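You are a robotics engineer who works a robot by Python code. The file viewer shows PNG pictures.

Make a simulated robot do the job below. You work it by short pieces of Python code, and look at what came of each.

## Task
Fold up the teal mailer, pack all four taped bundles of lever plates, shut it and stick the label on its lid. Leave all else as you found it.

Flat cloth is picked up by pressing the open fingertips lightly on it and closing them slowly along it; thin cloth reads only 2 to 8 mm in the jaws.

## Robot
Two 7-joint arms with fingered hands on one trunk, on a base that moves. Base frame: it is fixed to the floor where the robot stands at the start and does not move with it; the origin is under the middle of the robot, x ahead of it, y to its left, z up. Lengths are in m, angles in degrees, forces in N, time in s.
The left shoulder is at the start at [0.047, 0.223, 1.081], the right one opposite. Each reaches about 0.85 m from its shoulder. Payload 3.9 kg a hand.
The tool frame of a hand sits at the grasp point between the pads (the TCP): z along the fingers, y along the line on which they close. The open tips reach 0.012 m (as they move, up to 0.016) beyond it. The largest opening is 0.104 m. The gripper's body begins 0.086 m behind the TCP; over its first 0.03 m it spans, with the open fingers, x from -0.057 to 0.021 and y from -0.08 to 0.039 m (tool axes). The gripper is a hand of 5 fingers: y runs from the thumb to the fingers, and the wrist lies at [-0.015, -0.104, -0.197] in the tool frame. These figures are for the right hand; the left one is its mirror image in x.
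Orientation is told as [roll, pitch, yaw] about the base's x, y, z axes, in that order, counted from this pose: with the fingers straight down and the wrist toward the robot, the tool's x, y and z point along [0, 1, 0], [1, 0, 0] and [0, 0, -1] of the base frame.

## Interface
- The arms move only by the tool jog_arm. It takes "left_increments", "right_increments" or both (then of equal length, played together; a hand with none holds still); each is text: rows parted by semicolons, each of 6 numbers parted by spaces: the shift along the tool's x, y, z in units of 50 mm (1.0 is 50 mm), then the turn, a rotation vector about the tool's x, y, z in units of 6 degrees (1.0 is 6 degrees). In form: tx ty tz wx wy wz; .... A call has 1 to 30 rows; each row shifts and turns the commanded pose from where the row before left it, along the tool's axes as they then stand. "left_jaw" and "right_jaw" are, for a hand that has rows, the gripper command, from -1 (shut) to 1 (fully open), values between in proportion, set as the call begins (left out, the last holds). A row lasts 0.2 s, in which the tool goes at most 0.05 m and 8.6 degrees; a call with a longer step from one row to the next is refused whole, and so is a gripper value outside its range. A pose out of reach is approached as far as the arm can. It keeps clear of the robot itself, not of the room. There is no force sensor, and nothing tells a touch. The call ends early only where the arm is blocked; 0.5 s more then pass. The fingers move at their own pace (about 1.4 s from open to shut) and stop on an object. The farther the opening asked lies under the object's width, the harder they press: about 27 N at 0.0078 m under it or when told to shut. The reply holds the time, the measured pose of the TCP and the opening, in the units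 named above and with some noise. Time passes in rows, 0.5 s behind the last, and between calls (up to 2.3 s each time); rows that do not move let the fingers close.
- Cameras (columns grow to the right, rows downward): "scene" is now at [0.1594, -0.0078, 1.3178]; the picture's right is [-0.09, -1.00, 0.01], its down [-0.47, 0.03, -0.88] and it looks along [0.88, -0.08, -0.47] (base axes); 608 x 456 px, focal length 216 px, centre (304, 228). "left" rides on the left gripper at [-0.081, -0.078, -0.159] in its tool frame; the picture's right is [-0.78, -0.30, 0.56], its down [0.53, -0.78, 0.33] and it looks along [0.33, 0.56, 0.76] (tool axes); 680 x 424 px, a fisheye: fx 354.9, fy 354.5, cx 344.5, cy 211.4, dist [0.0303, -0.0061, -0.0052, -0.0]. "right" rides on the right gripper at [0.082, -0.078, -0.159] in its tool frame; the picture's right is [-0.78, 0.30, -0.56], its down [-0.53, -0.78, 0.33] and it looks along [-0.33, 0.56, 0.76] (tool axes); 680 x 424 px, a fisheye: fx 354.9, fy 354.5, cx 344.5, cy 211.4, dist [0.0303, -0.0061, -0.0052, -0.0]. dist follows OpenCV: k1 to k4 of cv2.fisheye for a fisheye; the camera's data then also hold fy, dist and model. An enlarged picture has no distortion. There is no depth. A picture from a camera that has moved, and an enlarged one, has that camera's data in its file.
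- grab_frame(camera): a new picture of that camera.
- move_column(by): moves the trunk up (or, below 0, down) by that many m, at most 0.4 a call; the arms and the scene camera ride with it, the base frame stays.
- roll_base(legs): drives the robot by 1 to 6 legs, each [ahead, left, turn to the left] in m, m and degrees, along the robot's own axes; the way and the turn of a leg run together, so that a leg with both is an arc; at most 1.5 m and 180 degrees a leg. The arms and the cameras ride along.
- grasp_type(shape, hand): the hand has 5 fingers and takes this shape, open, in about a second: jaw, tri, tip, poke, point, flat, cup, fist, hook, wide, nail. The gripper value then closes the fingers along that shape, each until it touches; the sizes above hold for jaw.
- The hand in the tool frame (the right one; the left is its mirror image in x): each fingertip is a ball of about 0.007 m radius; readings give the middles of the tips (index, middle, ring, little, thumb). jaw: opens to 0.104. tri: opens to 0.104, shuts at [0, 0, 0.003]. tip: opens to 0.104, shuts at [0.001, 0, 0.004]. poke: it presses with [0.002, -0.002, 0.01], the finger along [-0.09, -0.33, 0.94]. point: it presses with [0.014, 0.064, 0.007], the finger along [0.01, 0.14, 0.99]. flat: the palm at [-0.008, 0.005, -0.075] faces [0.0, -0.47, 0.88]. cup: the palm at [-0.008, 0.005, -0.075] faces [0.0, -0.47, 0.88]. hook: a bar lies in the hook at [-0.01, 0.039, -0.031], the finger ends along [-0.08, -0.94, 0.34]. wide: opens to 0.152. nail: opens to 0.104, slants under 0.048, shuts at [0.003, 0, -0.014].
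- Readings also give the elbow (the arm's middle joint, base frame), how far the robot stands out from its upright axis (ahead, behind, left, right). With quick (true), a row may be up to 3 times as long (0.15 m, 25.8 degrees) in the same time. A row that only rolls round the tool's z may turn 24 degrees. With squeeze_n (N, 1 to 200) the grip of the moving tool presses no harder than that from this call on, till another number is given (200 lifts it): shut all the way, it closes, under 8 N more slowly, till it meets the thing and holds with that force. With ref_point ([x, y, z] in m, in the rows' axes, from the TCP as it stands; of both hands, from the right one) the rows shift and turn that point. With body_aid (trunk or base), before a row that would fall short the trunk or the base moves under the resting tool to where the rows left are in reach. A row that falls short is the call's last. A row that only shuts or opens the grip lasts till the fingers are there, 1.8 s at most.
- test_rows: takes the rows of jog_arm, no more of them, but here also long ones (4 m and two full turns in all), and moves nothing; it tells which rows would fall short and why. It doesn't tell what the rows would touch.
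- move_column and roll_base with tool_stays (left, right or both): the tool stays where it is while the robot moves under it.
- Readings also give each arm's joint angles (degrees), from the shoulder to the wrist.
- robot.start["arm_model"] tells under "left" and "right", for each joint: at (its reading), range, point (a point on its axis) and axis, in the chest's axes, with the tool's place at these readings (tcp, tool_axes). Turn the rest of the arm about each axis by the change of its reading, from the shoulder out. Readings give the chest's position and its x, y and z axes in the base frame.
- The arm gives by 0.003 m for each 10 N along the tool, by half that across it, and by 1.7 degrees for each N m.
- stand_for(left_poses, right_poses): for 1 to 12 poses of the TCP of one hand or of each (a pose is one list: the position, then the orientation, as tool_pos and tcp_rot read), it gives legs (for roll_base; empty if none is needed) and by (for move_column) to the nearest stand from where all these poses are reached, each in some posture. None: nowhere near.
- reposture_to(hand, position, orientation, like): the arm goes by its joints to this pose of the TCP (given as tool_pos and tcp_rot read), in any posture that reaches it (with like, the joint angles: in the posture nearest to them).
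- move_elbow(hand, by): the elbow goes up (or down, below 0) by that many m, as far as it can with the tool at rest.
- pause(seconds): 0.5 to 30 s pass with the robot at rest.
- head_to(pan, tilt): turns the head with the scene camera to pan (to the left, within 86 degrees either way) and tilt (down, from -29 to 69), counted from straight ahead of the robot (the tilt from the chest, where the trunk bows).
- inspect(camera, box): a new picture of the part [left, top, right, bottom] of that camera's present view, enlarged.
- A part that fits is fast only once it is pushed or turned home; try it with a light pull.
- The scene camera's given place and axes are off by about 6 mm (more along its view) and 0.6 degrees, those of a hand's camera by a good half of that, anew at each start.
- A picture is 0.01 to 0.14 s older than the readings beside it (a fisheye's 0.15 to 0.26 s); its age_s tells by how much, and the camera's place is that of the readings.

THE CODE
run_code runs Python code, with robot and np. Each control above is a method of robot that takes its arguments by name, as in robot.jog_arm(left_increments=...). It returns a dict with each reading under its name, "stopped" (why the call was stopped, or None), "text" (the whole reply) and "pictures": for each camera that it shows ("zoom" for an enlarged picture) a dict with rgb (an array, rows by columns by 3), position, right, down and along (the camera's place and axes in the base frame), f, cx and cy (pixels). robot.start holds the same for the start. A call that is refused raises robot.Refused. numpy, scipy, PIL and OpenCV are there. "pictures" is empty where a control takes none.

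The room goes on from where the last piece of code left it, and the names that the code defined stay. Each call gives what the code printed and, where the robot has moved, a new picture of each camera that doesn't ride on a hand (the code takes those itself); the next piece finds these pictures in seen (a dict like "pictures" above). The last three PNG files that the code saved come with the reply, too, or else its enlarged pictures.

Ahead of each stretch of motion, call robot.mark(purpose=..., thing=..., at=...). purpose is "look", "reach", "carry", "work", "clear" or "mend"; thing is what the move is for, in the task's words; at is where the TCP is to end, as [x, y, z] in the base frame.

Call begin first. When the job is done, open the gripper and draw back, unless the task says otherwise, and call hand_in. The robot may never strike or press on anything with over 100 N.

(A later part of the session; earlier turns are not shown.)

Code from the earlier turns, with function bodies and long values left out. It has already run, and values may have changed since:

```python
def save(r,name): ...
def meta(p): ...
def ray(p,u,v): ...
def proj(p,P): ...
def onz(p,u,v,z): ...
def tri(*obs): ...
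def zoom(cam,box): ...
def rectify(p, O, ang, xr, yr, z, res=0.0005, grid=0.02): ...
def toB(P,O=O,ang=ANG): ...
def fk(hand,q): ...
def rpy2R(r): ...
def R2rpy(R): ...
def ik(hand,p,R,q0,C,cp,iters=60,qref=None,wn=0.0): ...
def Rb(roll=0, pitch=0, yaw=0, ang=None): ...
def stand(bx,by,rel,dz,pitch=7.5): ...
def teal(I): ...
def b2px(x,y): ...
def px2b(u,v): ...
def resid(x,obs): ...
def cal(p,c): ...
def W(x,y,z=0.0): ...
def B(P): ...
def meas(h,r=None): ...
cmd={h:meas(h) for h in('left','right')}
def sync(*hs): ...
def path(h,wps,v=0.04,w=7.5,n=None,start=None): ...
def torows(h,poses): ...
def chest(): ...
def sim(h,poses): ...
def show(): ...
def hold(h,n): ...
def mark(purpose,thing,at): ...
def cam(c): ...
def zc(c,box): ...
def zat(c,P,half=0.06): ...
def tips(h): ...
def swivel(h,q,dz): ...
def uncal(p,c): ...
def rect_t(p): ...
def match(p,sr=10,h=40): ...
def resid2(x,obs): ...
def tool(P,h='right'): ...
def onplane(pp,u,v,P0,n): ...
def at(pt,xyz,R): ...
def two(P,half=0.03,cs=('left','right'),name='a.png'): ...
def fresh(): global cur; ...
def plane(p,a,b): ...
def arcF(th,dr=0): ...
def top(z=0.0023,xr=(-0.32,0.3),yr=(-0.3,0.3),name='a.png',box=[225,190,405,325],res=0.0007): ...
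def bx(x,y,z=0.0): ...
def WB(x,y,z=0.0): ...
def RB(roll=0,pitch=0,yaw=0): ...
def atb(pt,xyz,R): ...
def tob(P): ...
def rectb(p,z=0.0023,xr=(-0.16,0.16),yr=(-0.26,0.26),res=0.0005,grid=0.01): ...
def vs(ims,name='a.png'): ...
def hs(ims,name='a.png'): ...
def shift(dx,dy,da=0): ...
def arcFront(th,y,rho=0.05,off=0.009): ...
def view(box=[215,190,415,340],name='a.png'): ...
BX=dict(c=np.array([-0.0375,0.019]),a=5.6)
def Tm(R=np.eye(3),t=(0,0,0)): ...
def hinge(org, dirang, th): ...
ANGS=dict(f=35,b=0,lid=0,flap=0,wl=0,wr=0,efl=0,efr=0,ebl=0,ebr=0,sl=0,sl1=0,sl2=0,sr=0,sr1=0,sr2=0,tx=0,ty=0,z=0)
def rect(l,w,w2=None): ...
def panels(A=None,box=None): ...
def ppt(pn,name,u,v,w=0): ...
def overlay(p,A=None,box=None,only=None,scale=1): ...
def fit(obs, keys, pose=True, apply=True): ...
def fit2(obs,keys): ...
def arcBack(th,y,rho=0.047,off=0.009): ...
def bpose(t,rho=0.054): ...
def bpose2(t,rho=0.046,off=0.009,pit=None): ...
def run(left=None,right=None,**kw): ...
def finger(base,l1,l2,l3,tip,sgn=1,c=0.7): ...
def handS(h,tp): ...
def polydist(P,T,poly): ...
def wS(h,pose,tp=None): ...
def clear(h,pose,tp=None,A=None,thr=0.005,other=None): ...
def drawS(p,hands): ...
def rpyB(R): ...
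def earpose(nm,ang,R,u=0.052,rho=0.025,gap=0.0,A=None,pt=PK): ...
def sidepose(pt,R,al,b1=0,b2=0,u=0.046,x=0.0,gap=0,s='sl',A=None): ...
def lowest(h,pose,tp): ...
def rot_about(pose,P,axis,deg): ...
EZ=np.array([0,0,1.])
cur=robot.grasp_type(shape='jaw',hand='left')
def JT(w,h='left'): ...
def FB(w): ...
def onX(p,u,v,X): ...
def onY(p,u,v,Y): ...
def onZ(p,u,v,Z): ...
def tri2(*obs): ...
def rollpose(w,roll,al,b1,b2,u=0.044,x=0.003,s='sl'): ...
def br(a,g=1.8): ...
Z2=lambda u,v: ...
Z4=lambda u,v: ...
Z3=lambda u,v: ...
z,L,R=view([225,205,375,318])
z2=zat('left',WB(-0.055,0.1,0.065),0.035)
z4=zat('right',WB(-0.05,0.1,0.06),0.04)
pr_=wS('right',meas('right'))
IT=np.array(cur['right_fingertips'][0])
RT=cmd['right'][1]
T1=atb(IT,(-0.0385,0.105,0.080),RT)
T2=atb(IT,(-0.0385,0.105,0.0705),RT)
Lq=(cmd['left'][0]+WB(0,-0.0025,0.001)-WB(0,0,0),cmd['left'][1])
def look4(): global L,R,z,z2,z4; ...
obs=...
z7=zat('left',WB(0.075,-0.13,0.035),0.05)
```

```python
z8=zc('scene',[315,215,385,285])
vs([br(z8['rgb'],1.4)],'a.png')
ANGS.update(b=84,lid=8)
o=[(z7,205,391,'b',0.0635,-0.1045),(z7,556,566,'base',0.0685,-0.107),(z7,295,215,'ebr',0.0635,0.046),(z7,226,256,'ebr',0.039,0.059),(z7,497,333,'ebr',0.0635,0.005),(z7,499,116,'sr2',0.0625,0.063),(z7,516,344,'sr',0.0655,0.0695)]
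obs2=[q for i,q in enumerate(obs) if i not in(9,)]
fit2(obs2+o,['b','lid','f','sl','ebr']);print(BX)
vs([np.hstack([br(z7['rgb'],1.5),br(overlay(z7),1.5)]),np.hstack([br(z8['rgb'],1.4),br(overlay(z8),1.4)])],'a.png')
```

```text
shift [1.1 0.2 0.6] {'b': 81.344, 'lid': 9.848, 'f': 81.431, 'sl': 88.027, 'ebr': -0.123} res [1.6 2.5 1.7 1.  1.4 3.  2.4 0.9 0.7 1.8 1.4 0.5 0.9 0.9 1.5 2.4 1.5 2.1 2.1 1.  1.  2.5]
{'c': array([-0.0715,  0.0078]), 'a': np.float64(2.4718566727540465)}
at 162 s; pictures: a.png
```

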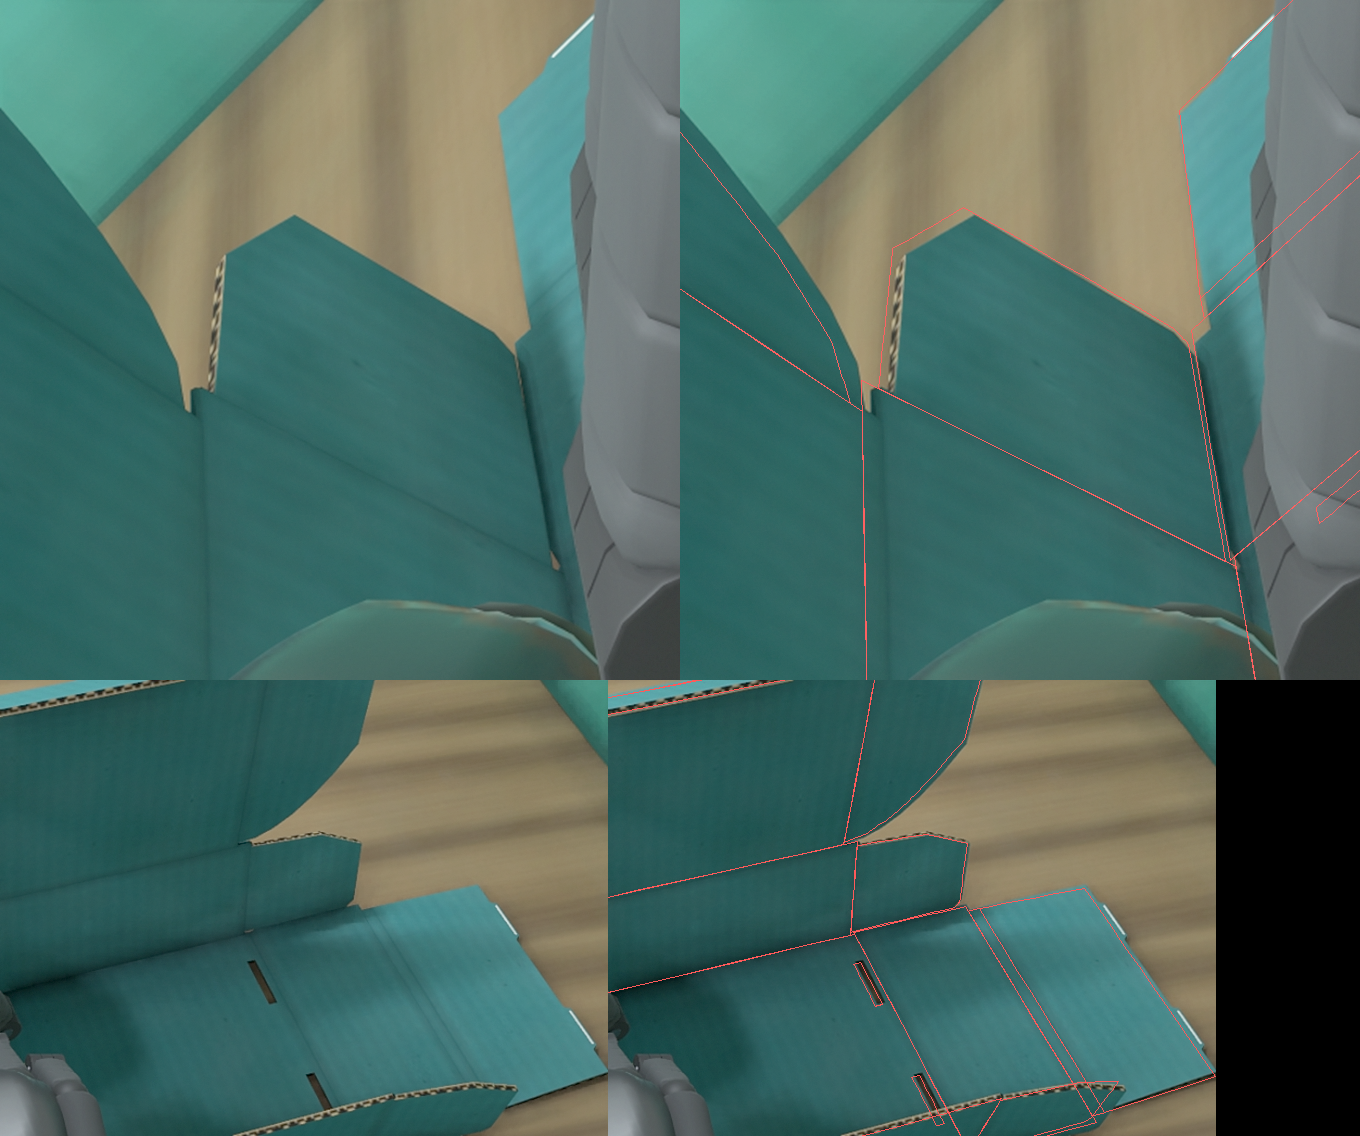

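```python
print([tob(t).round(4) for t in tips('right')]);print('H2',tri2((z2,378,345),(z4,1088-680,262)))
i0=tob(tips('right')[0]);c0=tob(cmd['right'][0]+cmd['right'][1]@np.array(cur['right_fingertips'][0]));print(c0)
T3=atb(IT,(c0[0]+0.003,0.1045,0.0685),RT)
Lq=rollpose(0.047,-14,88,58,60,u=0.044,x=0.001)
print(tob(Lq[0]+Lq[1]@FB(0.047)).round(3),tob(Lq[0]+Lq[1]@JT(0.047)[4]).round(3),clear('left',Lq,JT(0.047),{},0.003,wS('right',meas('right'))))
mark('work','top of the left side wall of the teal mailer (press it down)',T3[0])
run(path('left',[Lq],n=4),path('right',[T3],n=2),left_jaw=-1+2*0.047/0.104)
look4()
```

```text
[array([-0.0422,  0.1021,  0.0757]), array([-0.0433,  0.0853,  0.0761]), array([-0.0436,  0.0686,  0.0796]), array([-0.0477,  0.0532,  0.0919]), array([-0.0828,  0.0946,  0.0526])]
H2 (array([-0.066 ,  0.1037,  0.071 ]), [np.float64(0.4), np.float64(0.4)])
[-0.0426  0.1017  0.0707]
[0.001 0.06  0.06 ] [0.001 0.121 0.046] ['sl-t3 3', 'OTHER i1-m1 18']
left B [-0.0726  0.1005  0.0601] err mm [1.8 1.9 3.3] deg 0.4 w 0.0469 q [41.2, 20.8, -45.3, 92.3, 73.3, -65.3, -39.5] elb [-0.26  0.47  0.15]
right B [-0.1376  0.1036  0.068 ] err mm [-0.3  1.2  7.4] deg 1.4 w 0.03 q [14.6, 23.0, -61.0, 128.0, -34.1, -74.5, 56.4] elb [-0.45 -0.18  0.09]
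[array([-0.0421,  0.1045,  0.0765]), array([-0.0407,  0.0885,  0.077 ]), array([-0.0411,  0.0719,  0.0804]), array([-0.0453,  0.0564,  0.0927]), array([-0.08  ,  0.0979,  0.0531])] [array([-0.0026,  0.0615,  0.0635]), array([0.014 , 0.0617, 0.0647]), array([0.0312, 0.0622, 0.0678]), array([0.0453, 0.0638, 0.0793]), array([0.003 , 0.1223, 0.0505])]
at 164 s; pictures: scene, b.png, a.png
```

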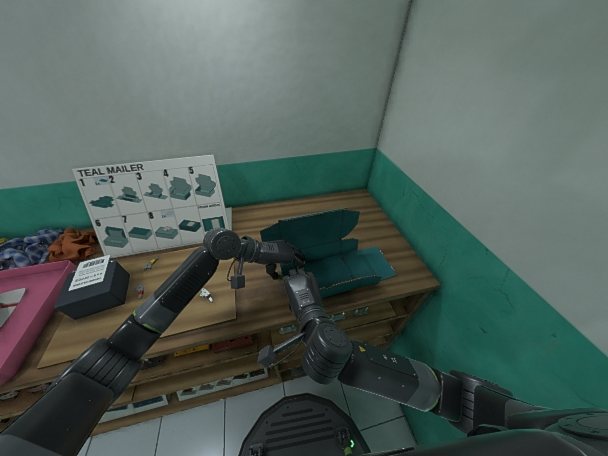

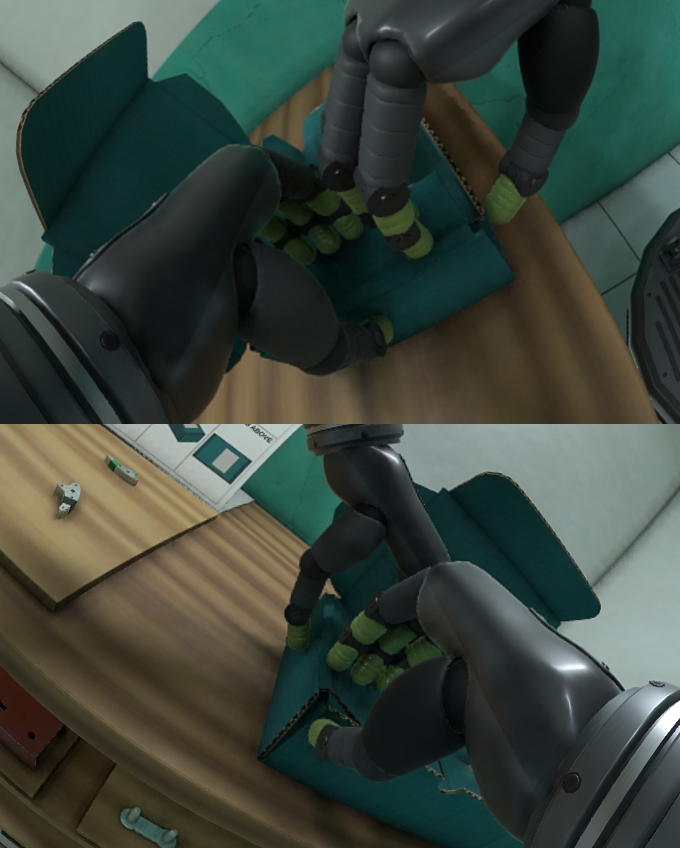

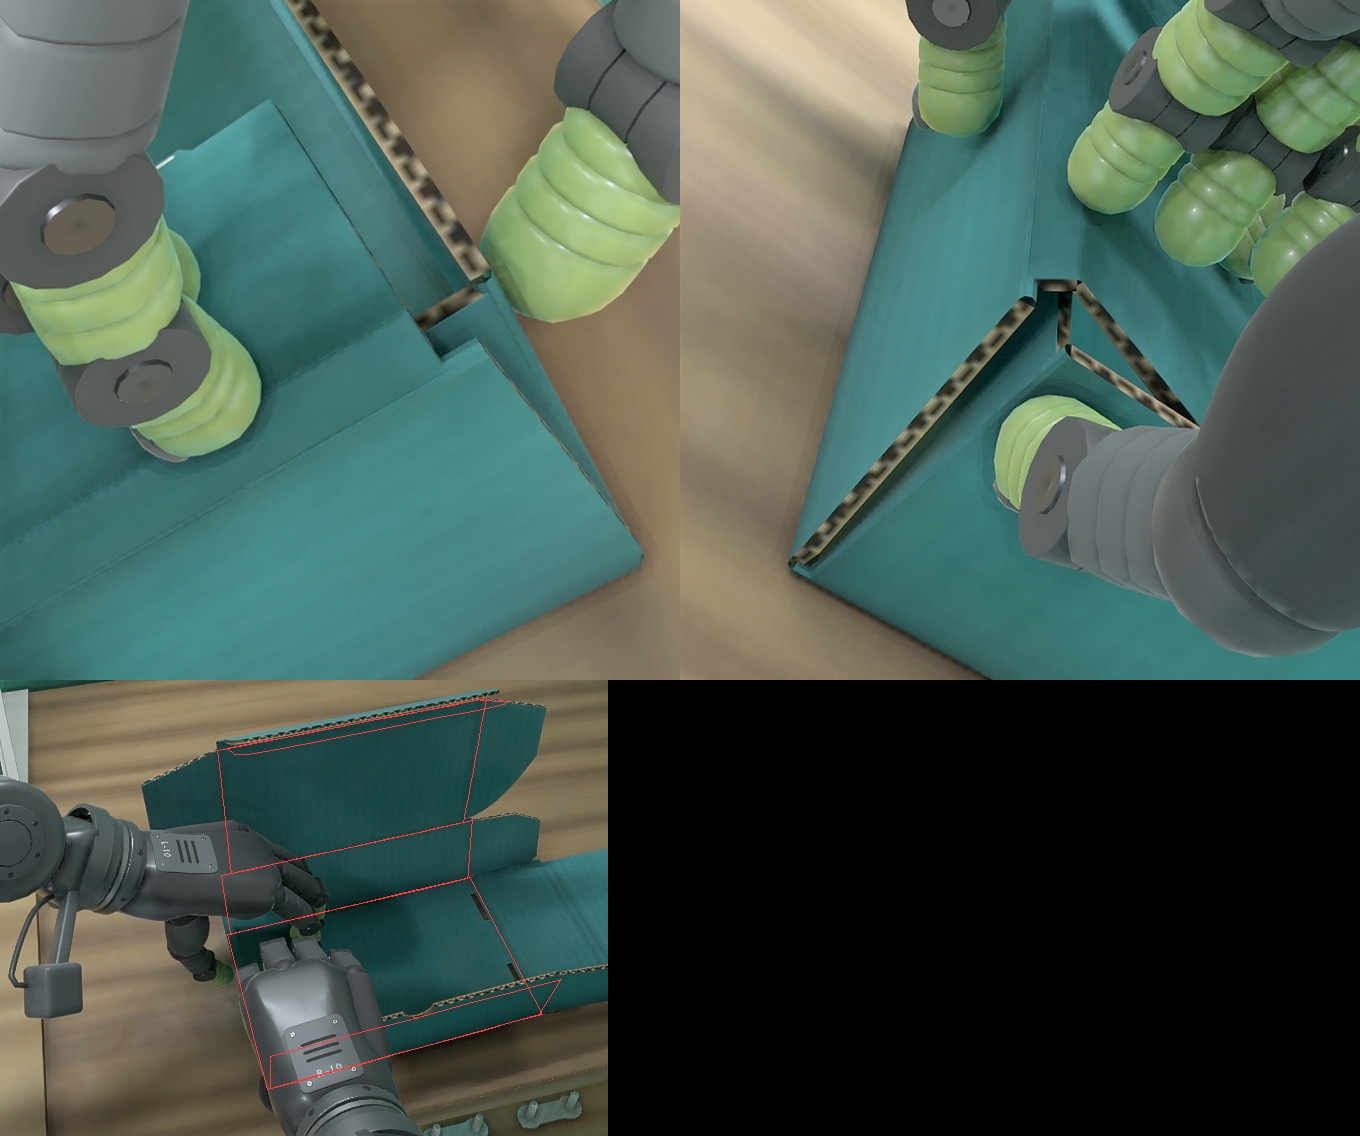

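```python
print('H2',tri2((z2,405,310),(z4,1080-680,282)),'bridge start',tri2((z2,441,362),(z4,1036-680,280)),'wall top',tri2((z2,490,278),(z4,1067-680,347)),'H1',tri2((z2,477,338),(z4,1028-680,299)),'base',tri2((z2,643,558),(z4,791-680,566)))
z7=zat('left',WB(0.075,-0.12,0.045),0.05);z8=zat('left',WB(0.08,0.105,0.04),0.035)
vs([np.hstack([br(z7['rgb'],1.5),br(overlay(z7),1.5)]),np.hstack([br(z8['rgb'],1.5),br(overlay(z8),1.5)])],'a.png')
```

```text
H2 (array([-0.0651,  0.1066,  0.0696]), [np.float64(0.4), np.float64(0.4)]) bridge start (array([-0.0652,  0.1117,  0.0659]), [np.float64(0.5), np.float64(0.5)]) wall top (array([-0.0737,  0.1051,  0.0652]), [np.float64(0.5), np.float64(0.5)]) H1 (array([-0.0695,  0.1119,  0.0657]), [np.float64(0.1), np.float64(0.1)]) base (array([-0.0685,  0.1075, -0.    ]), [np.float64(0.5), np.float64(0.5)])
at 164 s; pictures: a.png
```

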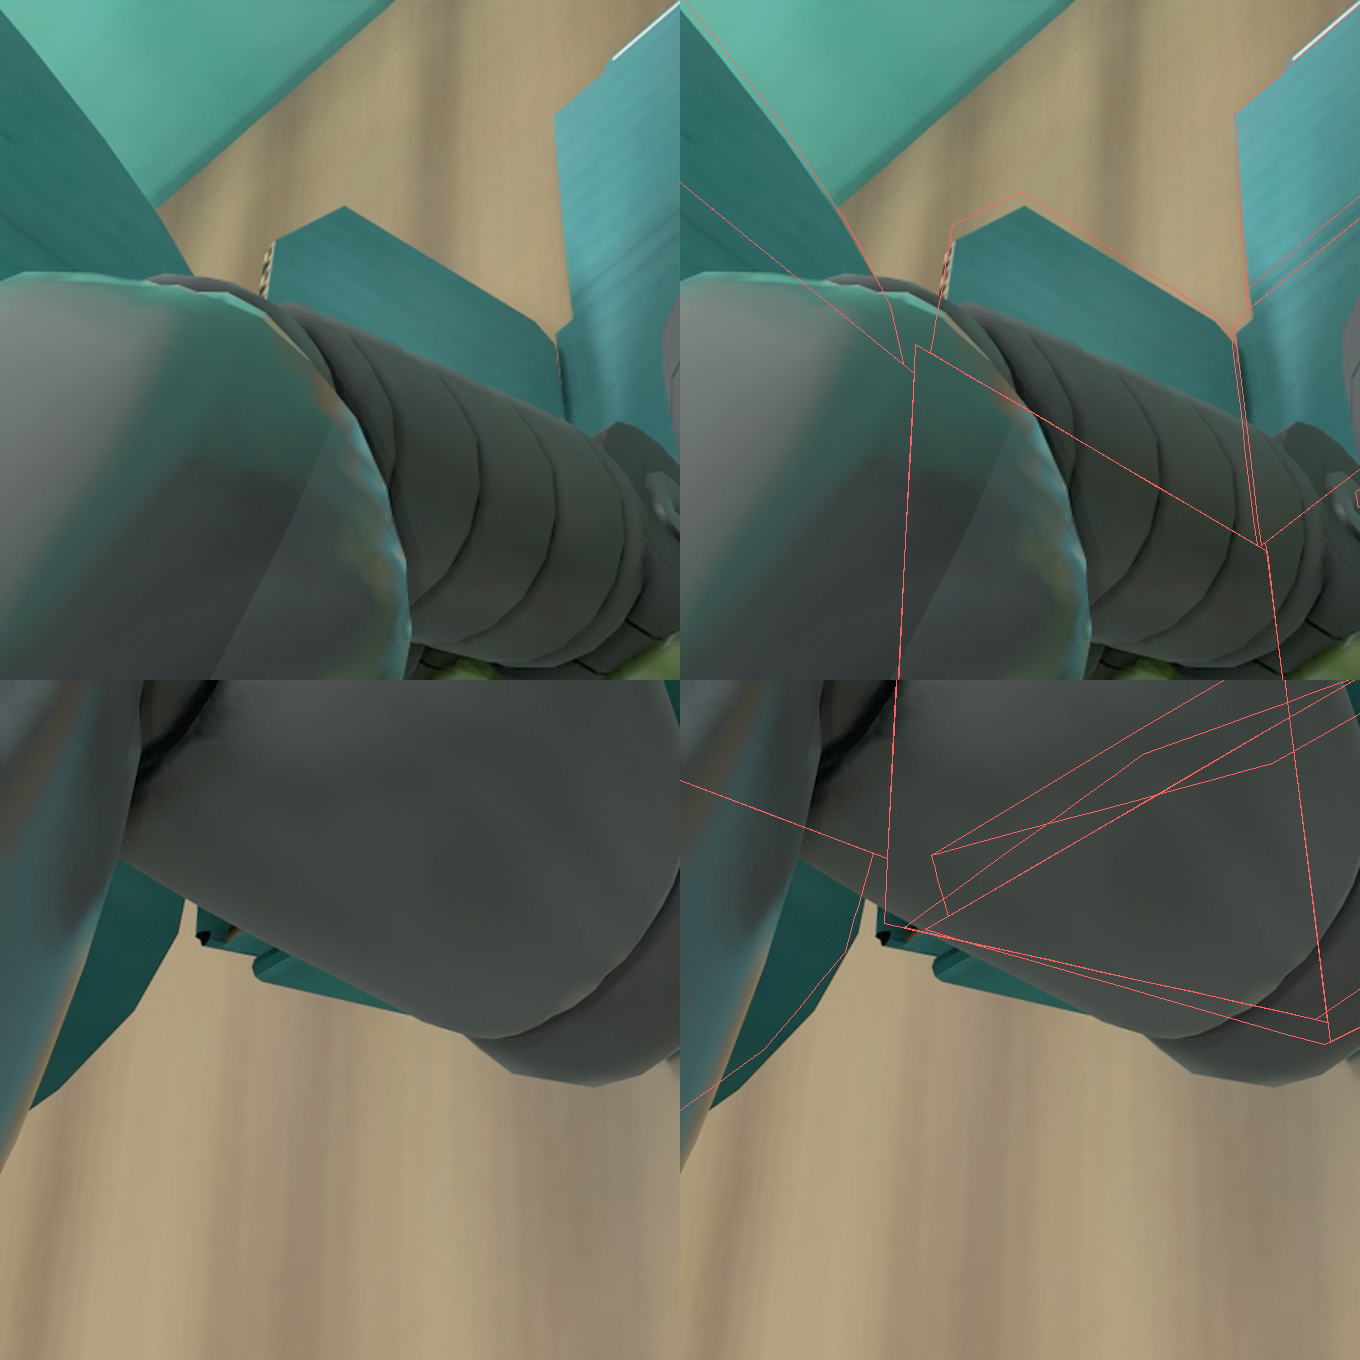

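```python
ANGS.update(sl=86.7,sl1=57,sl2=52,f=86,b=81.5,lid=9,flap=48)
orr=wS('right',meas('right'));IL=JT(0.004)[0]
RPu=RB(-33,5,-88)
w=[atb((0,0,0),(0.002,0.112,0.088),RB(-18,0,-90)),atb((0,0,0),(0.008,0.16,0.085),RB(-28,0,-90)),atb((0,0,0),(0.05,0.178,0.065),RB(-33,3,-89)),atb(IL,(0.10,0.15,0.052),RPu),atb(IL,(0.101,0.105,0.05),RPu),atb(IL,(0.09,0.091,0.051),RPu)]
pl=path('left',w,v=[0.03,0.045,0.045,0.045,0.04,0.025])
C,cp=chest();u_,_,vt=np.linalg.svd(C);C=u_@vt;q=cur['left_joint angles']
Pu=atb(IL,(0.074,0.091,0.052),RPu)
for i,p in enumerate(pl+[Pu]):
    ww=max(0.004,0.047-0.015*max(0,i-1))
    q,e,el=ik('left',p[0],p[1],q,C,cp);print(tob(p[0]).round(3),np.round(q),round(e,4),clear('left',p,JT(ww),{} if i<len(pl) else {'b':92,'lid':6},0.006,orr))
```

```text
[0.001 0.097 0.074] [ 41.  22. -44.  94.  75. -66. -40.] 0.0 ['OTHER i1-m1 18']
[0.002 0.118 0.088] [ 39.  25. -40.  96.  81. -65. -43.] 0.0 ['OTHER i3-m2 16']
[0.007 0.156 0.086] [ 33.  30. -34.  95.  92. -63. -55.] 0.0001 []
[0.04  0.179 0.07 ] [ 34.  28. -31.  82. 101. -67. -67.] 0.0002 []
[0.083 0.167 0.055] [ 42.  22. -32.  65. 103. -71. -74.] 0.0 []
[0.11  0.15  0.049] [ 48.  16. -33.  52. 103. -73. -79.] 0.0001 []
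[0.105 0.109 0.048] [ 48.  13. -34.  52. 101. -69. -77.] 0.0 []
[0.096 0.101 0.049] [ 47.  13. -35.  55. 100. -68. -75.] 0.0 ['b-i3 4', 'b-i2 4', 'lid-i2 4', 'lid-i3 4', 'wl-i2 4', 'wl-i3 4']
[0.08  0.101 0.05 ] [ 44.  15. -35.  61. 100. -67. -72.] 0.0 ['b-i3 -2', 'b-i2 1', 'ebl-t3 5', 'lid-i2 -0', 'lid-i3 -0', 'wl-i2 0', 'wl-i3 0', 'sl-t3 3', 'sl1-i2 6', 'sl1-i3 6', 'sl2-i2 2', 'sl2-i3 2']
at 164 s; pictures: none, as the robot has not moved
```

```python
TL=JT(0.047);IL=TL[0];RPu=RB(-28,5,-88)
w=[atb(IL,(-0.004,0.085,0.10),RB(-18,0,-90)),atb(IL,(0.0,0.145,0.098),RB(-25,0,-90)),atb(IL,(0.045,0.172,0.075),RB(-28,3,-89)),atb(IL,(0.098,0.155,0.056),RPu),atb(IL,(0.101,0.108,0.052),RPu),atb(IL,(0.09,0.092,0.052),RPu)]
pl=path('left',w,v=[0.03,0.045,0.045,0.045,0.04,0.025])
Pu=atb(IL,(0.074,0.092,0.052),RPu)
q=cur['left_joint angles'];bad=False
for i,p in enumerate(pl):
    q,e,el=ik('left',p[0],p[1],q,C,cp);c=clear('left',p,TL,{},0.003,orr);print(tob(p[0]).round(3),np.round(q),round(e,4),c)
    if e>0.002 or any(int(s.split()[-1])<0 for s in c[:] if i>0):bad=True
print(bad)
if not bad:
    Tl=(cmd['right'][0]+EZ*0.0025,cmd['right'][1]);Td=(cmd['right'][0]-EZ*0.002+WB(0.001,-0.0005,0)-WB(0,0,0),cmd['right'][1])
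    n=len(pl);pl2=pl+path('left',[Pu],n=3,start=pl[-1])
    pr=path('right',[Tl],n=n)+[Tl]*3+path('right',[Td],n=2,start=Tl)
    mark('work','back wall of the teal mailer (push it upright)',Pu[0])
    run(pl2,pr)
    z,L,R=view([225,205,375,318]);z4=zat('right',WB(-0.05,0.1,0.05),0.05);z2=zat('left',WB(0.05,0.105,0.05),0.045)
    vs([np.hstack([br(z2['rgb'],1.5),br(z4['rgb'],1.5)]),overlay({**z,'rgb':br(z['rgb'],1.3)},{**ANGS,'b':90,'f':88},only=['b','f','lid'])],'a.png');print([tob(t).round(4) for t in tips('right')],[tob(t).round(4) for t in tips('left')])
```

```text
[0.001 0.094 0.074] [ 42.  21. -44.  93.  75. -66. -39.] 0.0 ['OTHER i2-r2 19']
[0.002 0.112 0.094] [ 41.  24. -41.  96.  79. -67. -40.] 0.0 ['OTHER i3-m2 17']
[0.003 0.151 0.092] [ 36.  29. -36.  98.  86. -65. -48.] 0.0001 []
[0.016 0.188 0.083] [ 33.  32. -32.  93.  95. -66. -57.] 0.0 []
[0.052 0.2   0.063] [ 37.  29. -31.  79. 100. -70. -67.] 0.0001 []
[0.093 0.187 0.048] [ 44.  23. -33.  63. 100. -73. -73.] 0.0001 []
[0.109 0.164 0.042] [ 48.  18. -34.  54.  99. -73. -76.] 0.0 []
[0.103 0.129 0.041] [ 48.  15. -36.  55.  98. -70. -73.] 0.0 []
[0.095 0.121 0.041] [ 47.  15. -36.  57.  97. -69. -72.] 0.0 []
False
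left B [0.0048 0.1346 0.0411] err mm [2.4 2.8 0.4] deg 0.7 w 0.047 q [43.6, 17.5, -35.9, 64.9, 95.7, -67.2, -67.7] elb [-0.25  0.45  0.16]
right B [-0.1359  0.1044  0.0697] err mm [ 0.3  2.5 11.1] deg 1.5 w 0.0307 q [14.5, 23.2, -60.8, 128.0, -34.0, -74.2, 56.4] elb [-0.45 -0.18  0.09]
[array([-0.0407,  0.1057,  0.0779]), array([-0.039 ,  0.0892,  0.0787]), array([-0.0393,  0.0726,  0.0821]), array([-0.0436,  0.0571,  0.0943]), array([-0.0783,  0.0982,  0.0549])] [array([0.0778, 0.0944, 0.0521]), array([0.0937, 0.0944, 0.0519]), array([0.1111, 0.0955, 0.0532]), array([0.1262, 0.0998, 0.0626]), array([0.0804, 0.1499, 0.0247])]
at 167 s; pictures: scene, b.png, a.png
```

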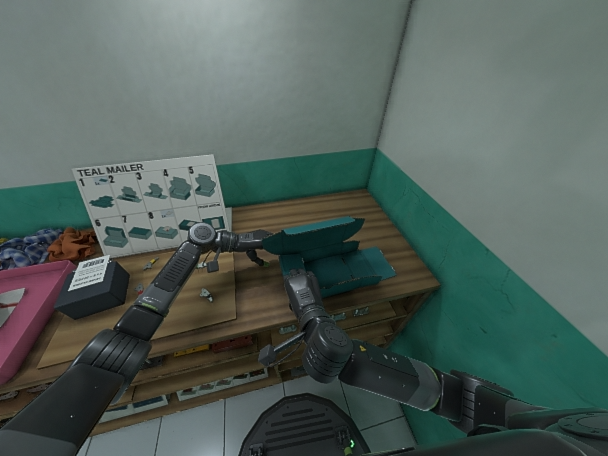

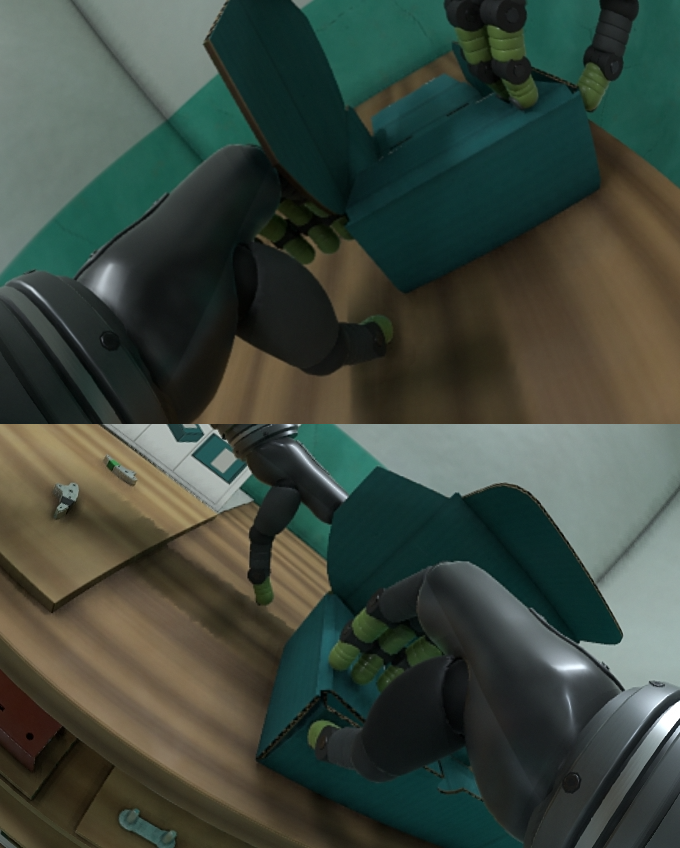

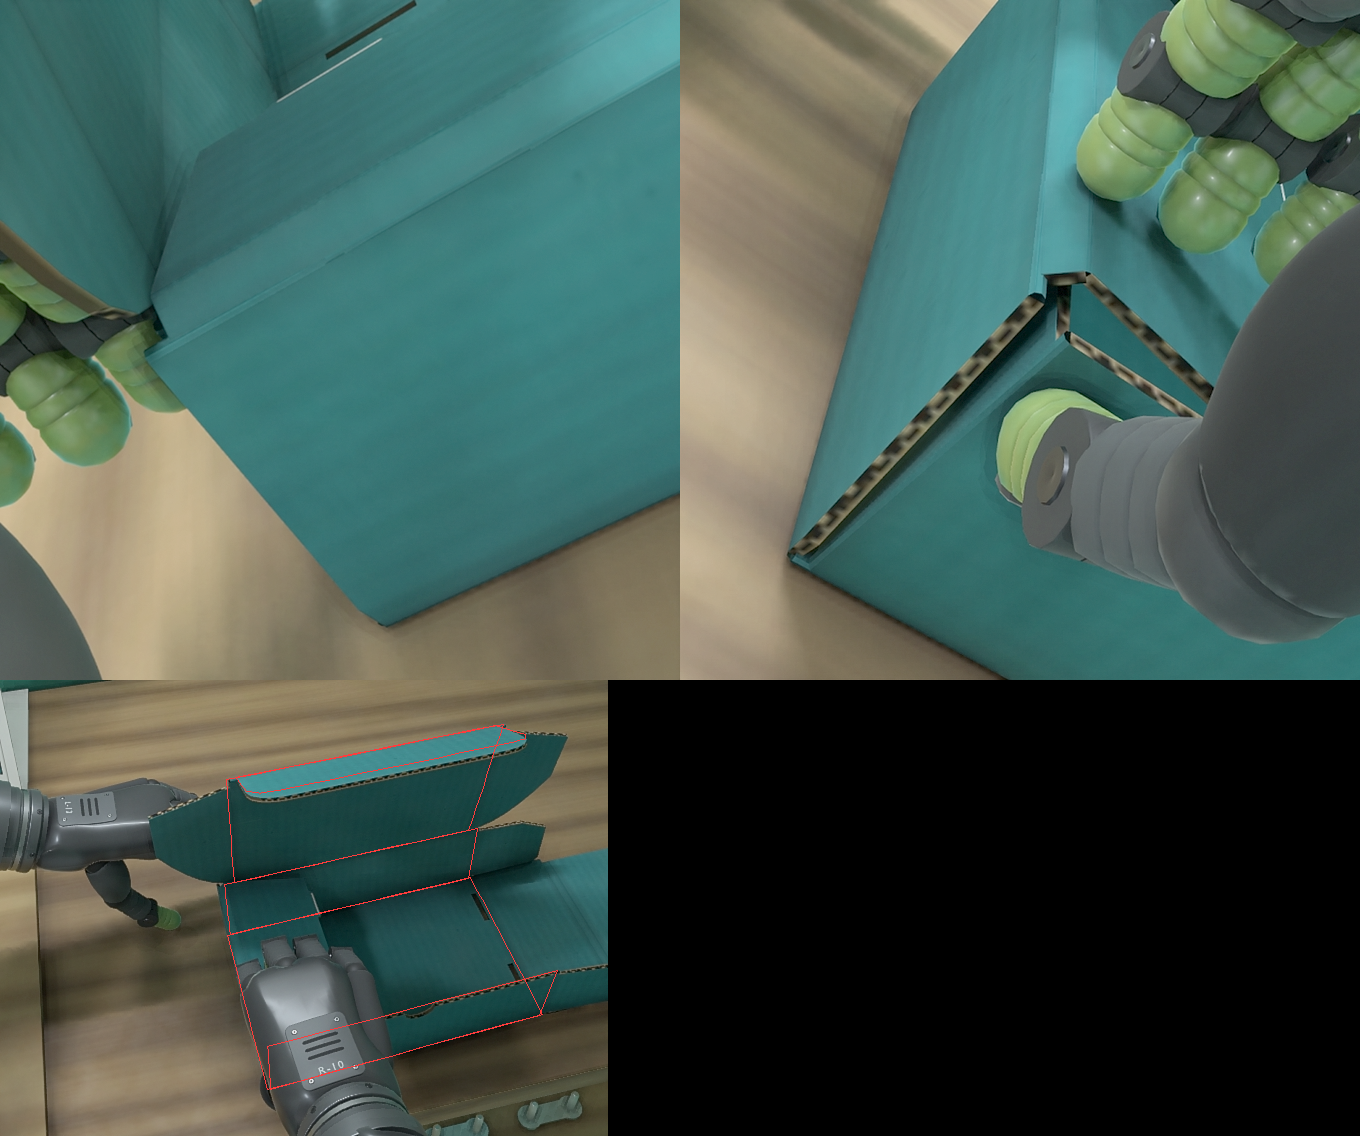

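```python
Td2=(cmd['right'][0]-EZ*0.0065,cmd['right'][1])
mark('work','top of the left side wall of the teal mailer (press it flat)',Td2[0])
run(None,path('right',[Td2],n=3))
def look5():
    global z,L,R,z2,z4
    z,L,R=view([225,205,375,318]);z4=zat('right',WB(-0.05,0.1,0.05),0.05);z2=zat('left',WB(0.05,0.105,0.05),0.045)
    vs([np.hstack([br(z2['rgb'],1.5),br(z4['rgb'],1.5)]),br(z['rgb'],1.3)],'a.png');print([tob(t).round(4) for t in tips('right')],[tob(t).round(4) for t in tips('left')])
look5()
```

```text
left B [0.0053 0.1348 0.0411] err mm [2.8 2.9 0.4] deg 0.8 w 0.0474 q [43.7, 17.5, -35.9, 64.8, 95.6, -67.1, -67.6] elb [-0.25  0.45  0.16]
right B [-0.1377  0.1046  0.0658] err mm [-1.5  2.7 13.7] deg 2.3 w 0.0311 q [13.8, 23.5, -61.0, 127.6, -35.4, -72.9, 57.4] elb [-0.46 -0.18  0.09]
[array([-0.0374,  0.1061,  0.0751]), array([-0.0409,  0.0896,  0.0751]), array([-0.0412,  0.0729,  0.0784]), array([-0.0456,  0.0574,  0.0905]), array([-0.0792,  0.0986,  0.0516])] [array([0.0772, 0.0951, 0.053 ]), array([0.0943, 0.0946, 0.0518]), array([0.1117, 0.0958, 0.0531]), array([0.1268, 0.1001, 0.0625]), array([0.0807, 0.1501, 0.0248])]
at 169 s; pictures: scene, b.png, a.png
```

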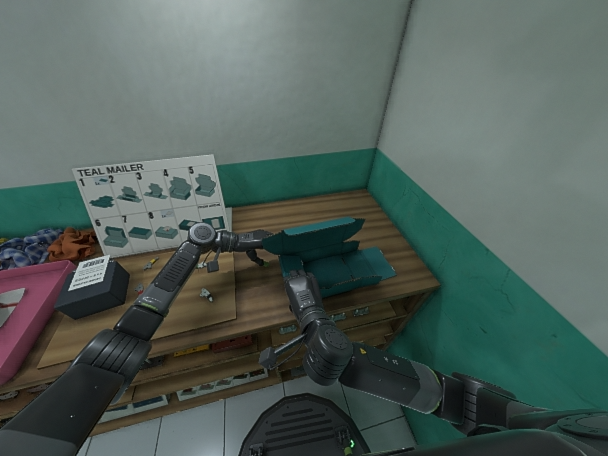

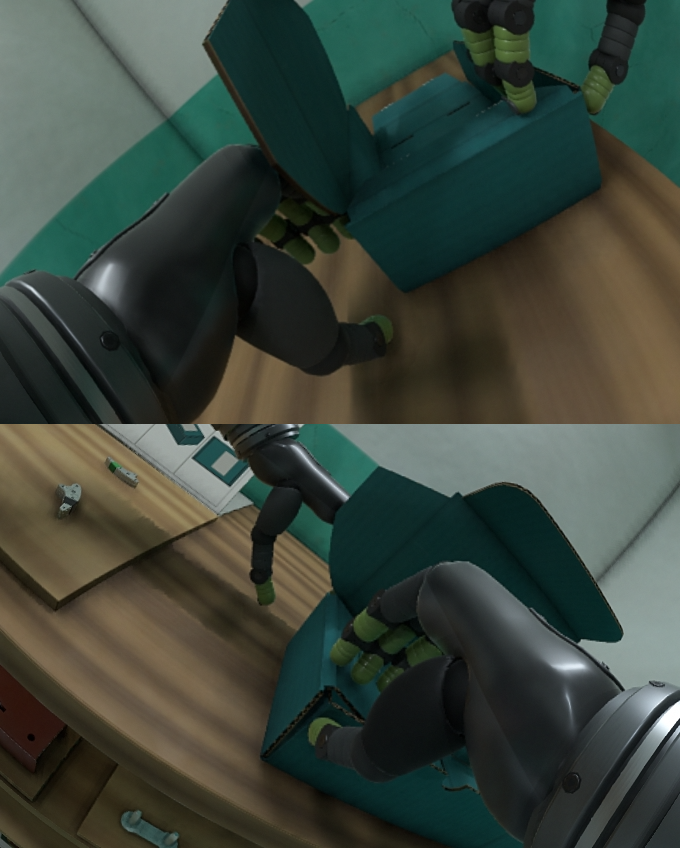

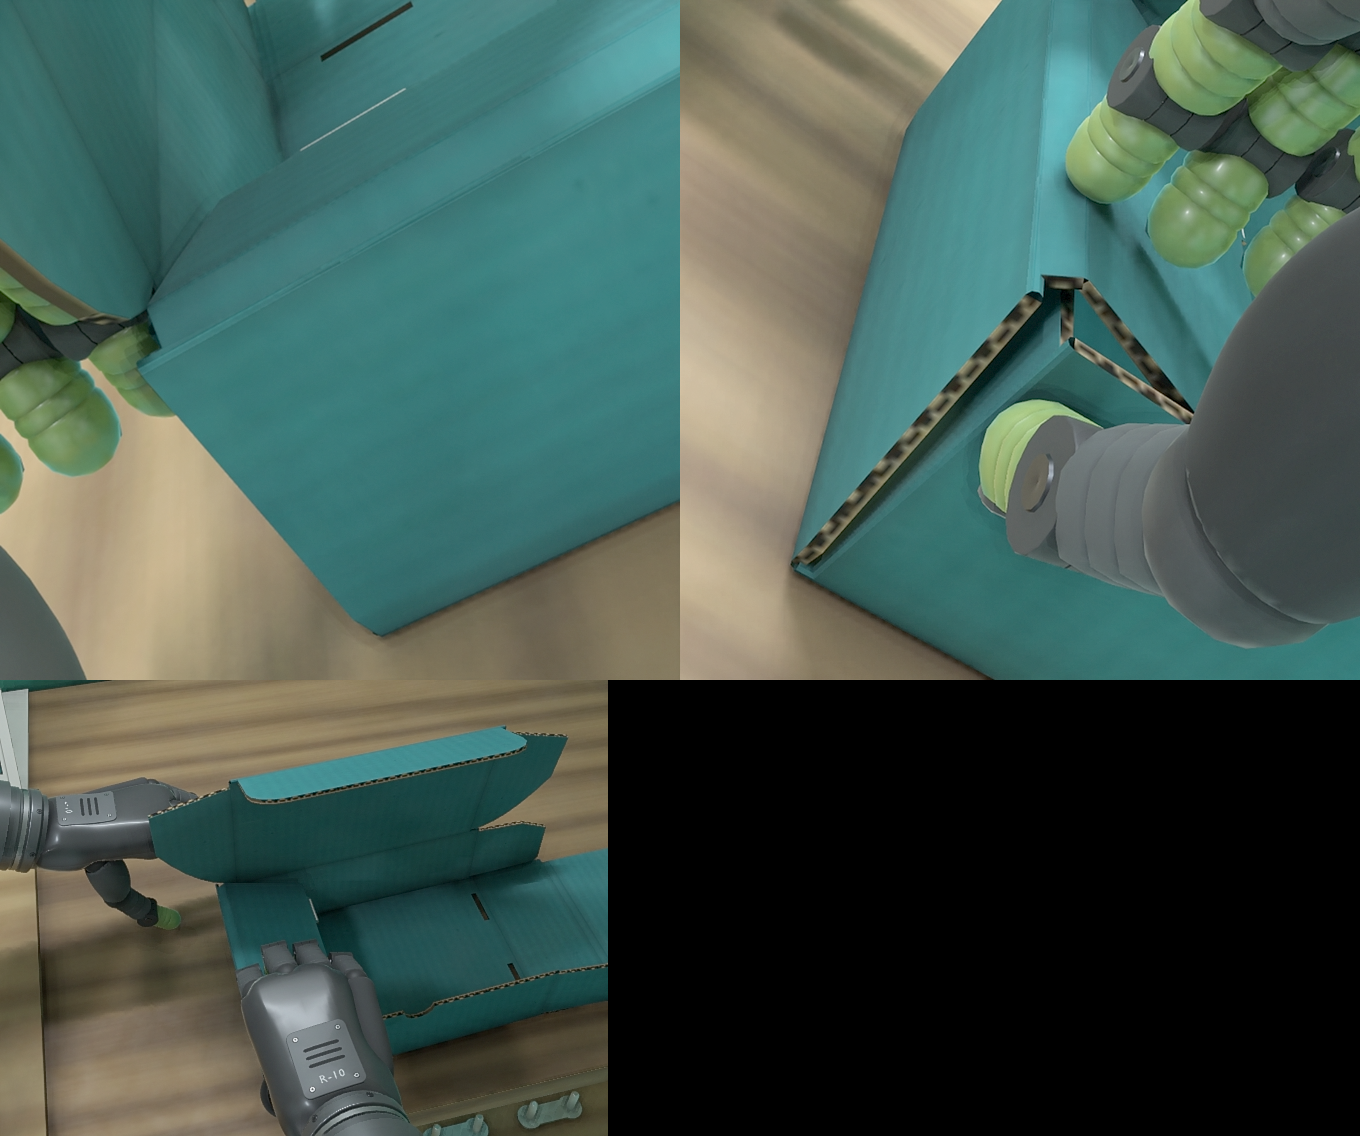

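```python
Td3=(cmd['right'][0]+WB(0.002,0,0.001)-WB(0,0,0),cmd['right'][1])
mark('work','front wall of the teal mailer (push it square)',Td3[0])
run(None,path('right',[Td3],n=2),right_jaw=-1+2*0.025/0.104)
look5()
```

```text
left B [0.005  0.1345 0.0413] err mm [2.6 2.7 0.6] deg 0.9 w 0.0476 q [43.7, 17.5, -35.9, 64.9, 95.6, -67.1, -67.6] elb [-0.25  0.45  0.16]
right B [-0.1341  0.1032  0.0645] err mm [ 0.2  1.2 11.4] deg 2.1 w 0.0289 q [14.0, 23.3, -60.8, 127.4, -35.1, -72.8, 57.3] elb [-0.46 -0.18  0.09]
[array([-0.0364,  0.1048,  0.074 ]), array([-0.0405,  0.0874,  0.0726]), array([-0.0426,  0.0707,  0.0739]), array([-0.0475,  0.0559,  0.0862]), array([-0.0713,  0.0972,  0.0538])] [array([0.0775, 0.0943, 0.0527]), array([0.0941, 0.0944, 0.052 ]), array([0.1115, 0.0956, 0.0533]), array([0.1265, 0.0999, 0.0627]), array([0.0804, 0.1499, 0.025 ])]
at 170 s; pictures: scene, b.png, a.png
```

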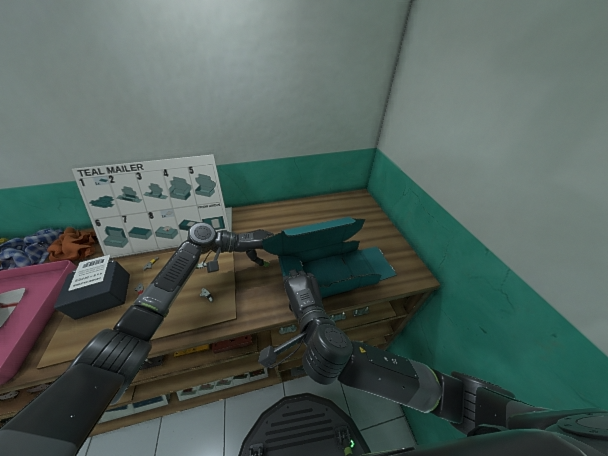

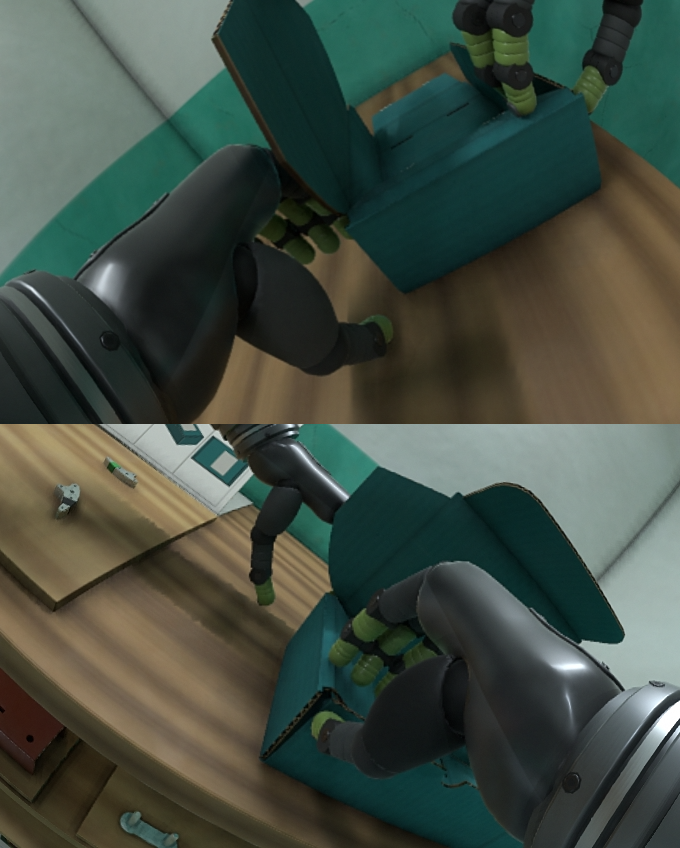

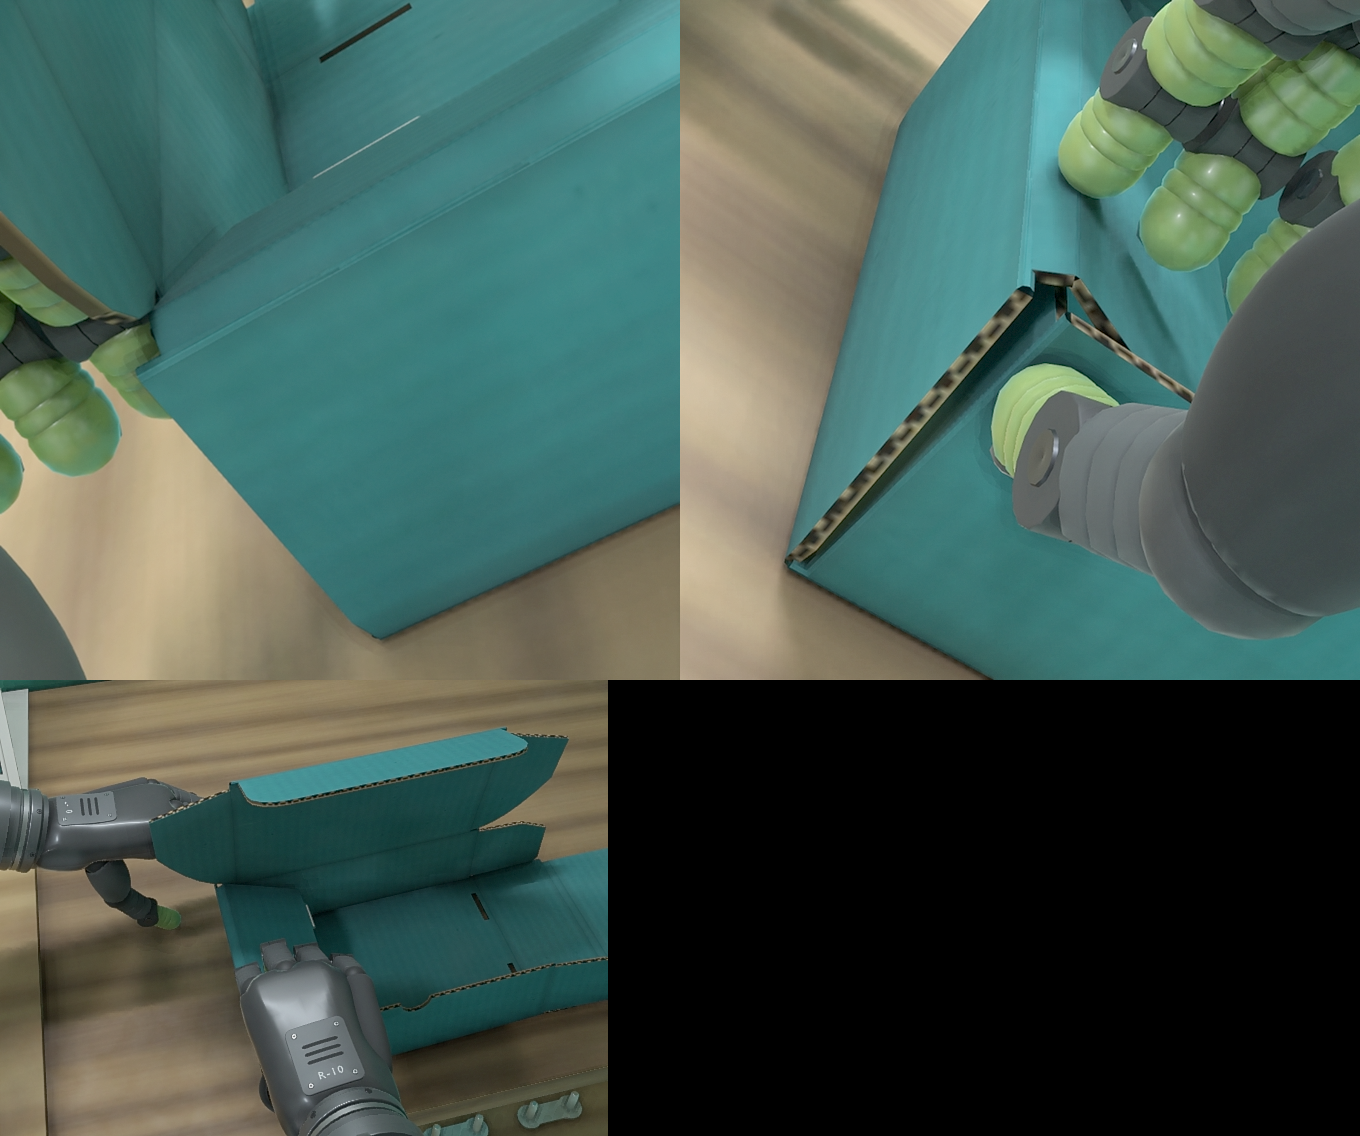

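```python
def dB(x=0,y=0,z=0): return WB(x,y,z)-WB(0,0,0)
Td4=(cmd['right'][0]+dB(-0.0005,-0.007,0),cmd['right'][1]);Pu2=(cmd['left'][0]+dB(-0.0015),cmd['left'][1])
mark('work','left side wall of the teal mailer (draw it in against the ears)',Td4[0])
run(path('left',[Pu2],n=1),path('right',[Td4],n=3))
look5()
```

```text
left B [0.0045 0.1365 0.0415] err mm [3.6 4.7 0.8] deg 0.9 w 0.0476 q [43.3, 17.7, -35.8, 65.4, 95.5, -66.9, -67.2] elb [-0.25  0.45  0.16]
right B [-0.1353  0.0998  0.066 ] err mm [-0.9  4.8 12.9] deg 2.0 w 0.0281 q [13.9, 24.5, -60.2, 128.0, -34.0, -72.2, 57.3] elb [-0.46 -0.19  0.09]
[array([-0.0376,  0.103 ,  0.0751]), array([-0.0418,  0.0841,  0.074 ]), array([-0.0439,  0.0675,  0.0752]), array([-0.0485,  0.0526,  0.0875]), array([-0.0725,  0.0952,  0.0559])] [array([0.0767, 0.0947, 0.0534]), array([0.0937, 0.0963, 0.0522]), array([0.1111, 0.0975, 0.0535]), array([0.1261, 0.1018, 0.0629]), array([0.08  , 0.1518, 0.0252])]
at 171 s; pictures: scene, b.png, a.png
```

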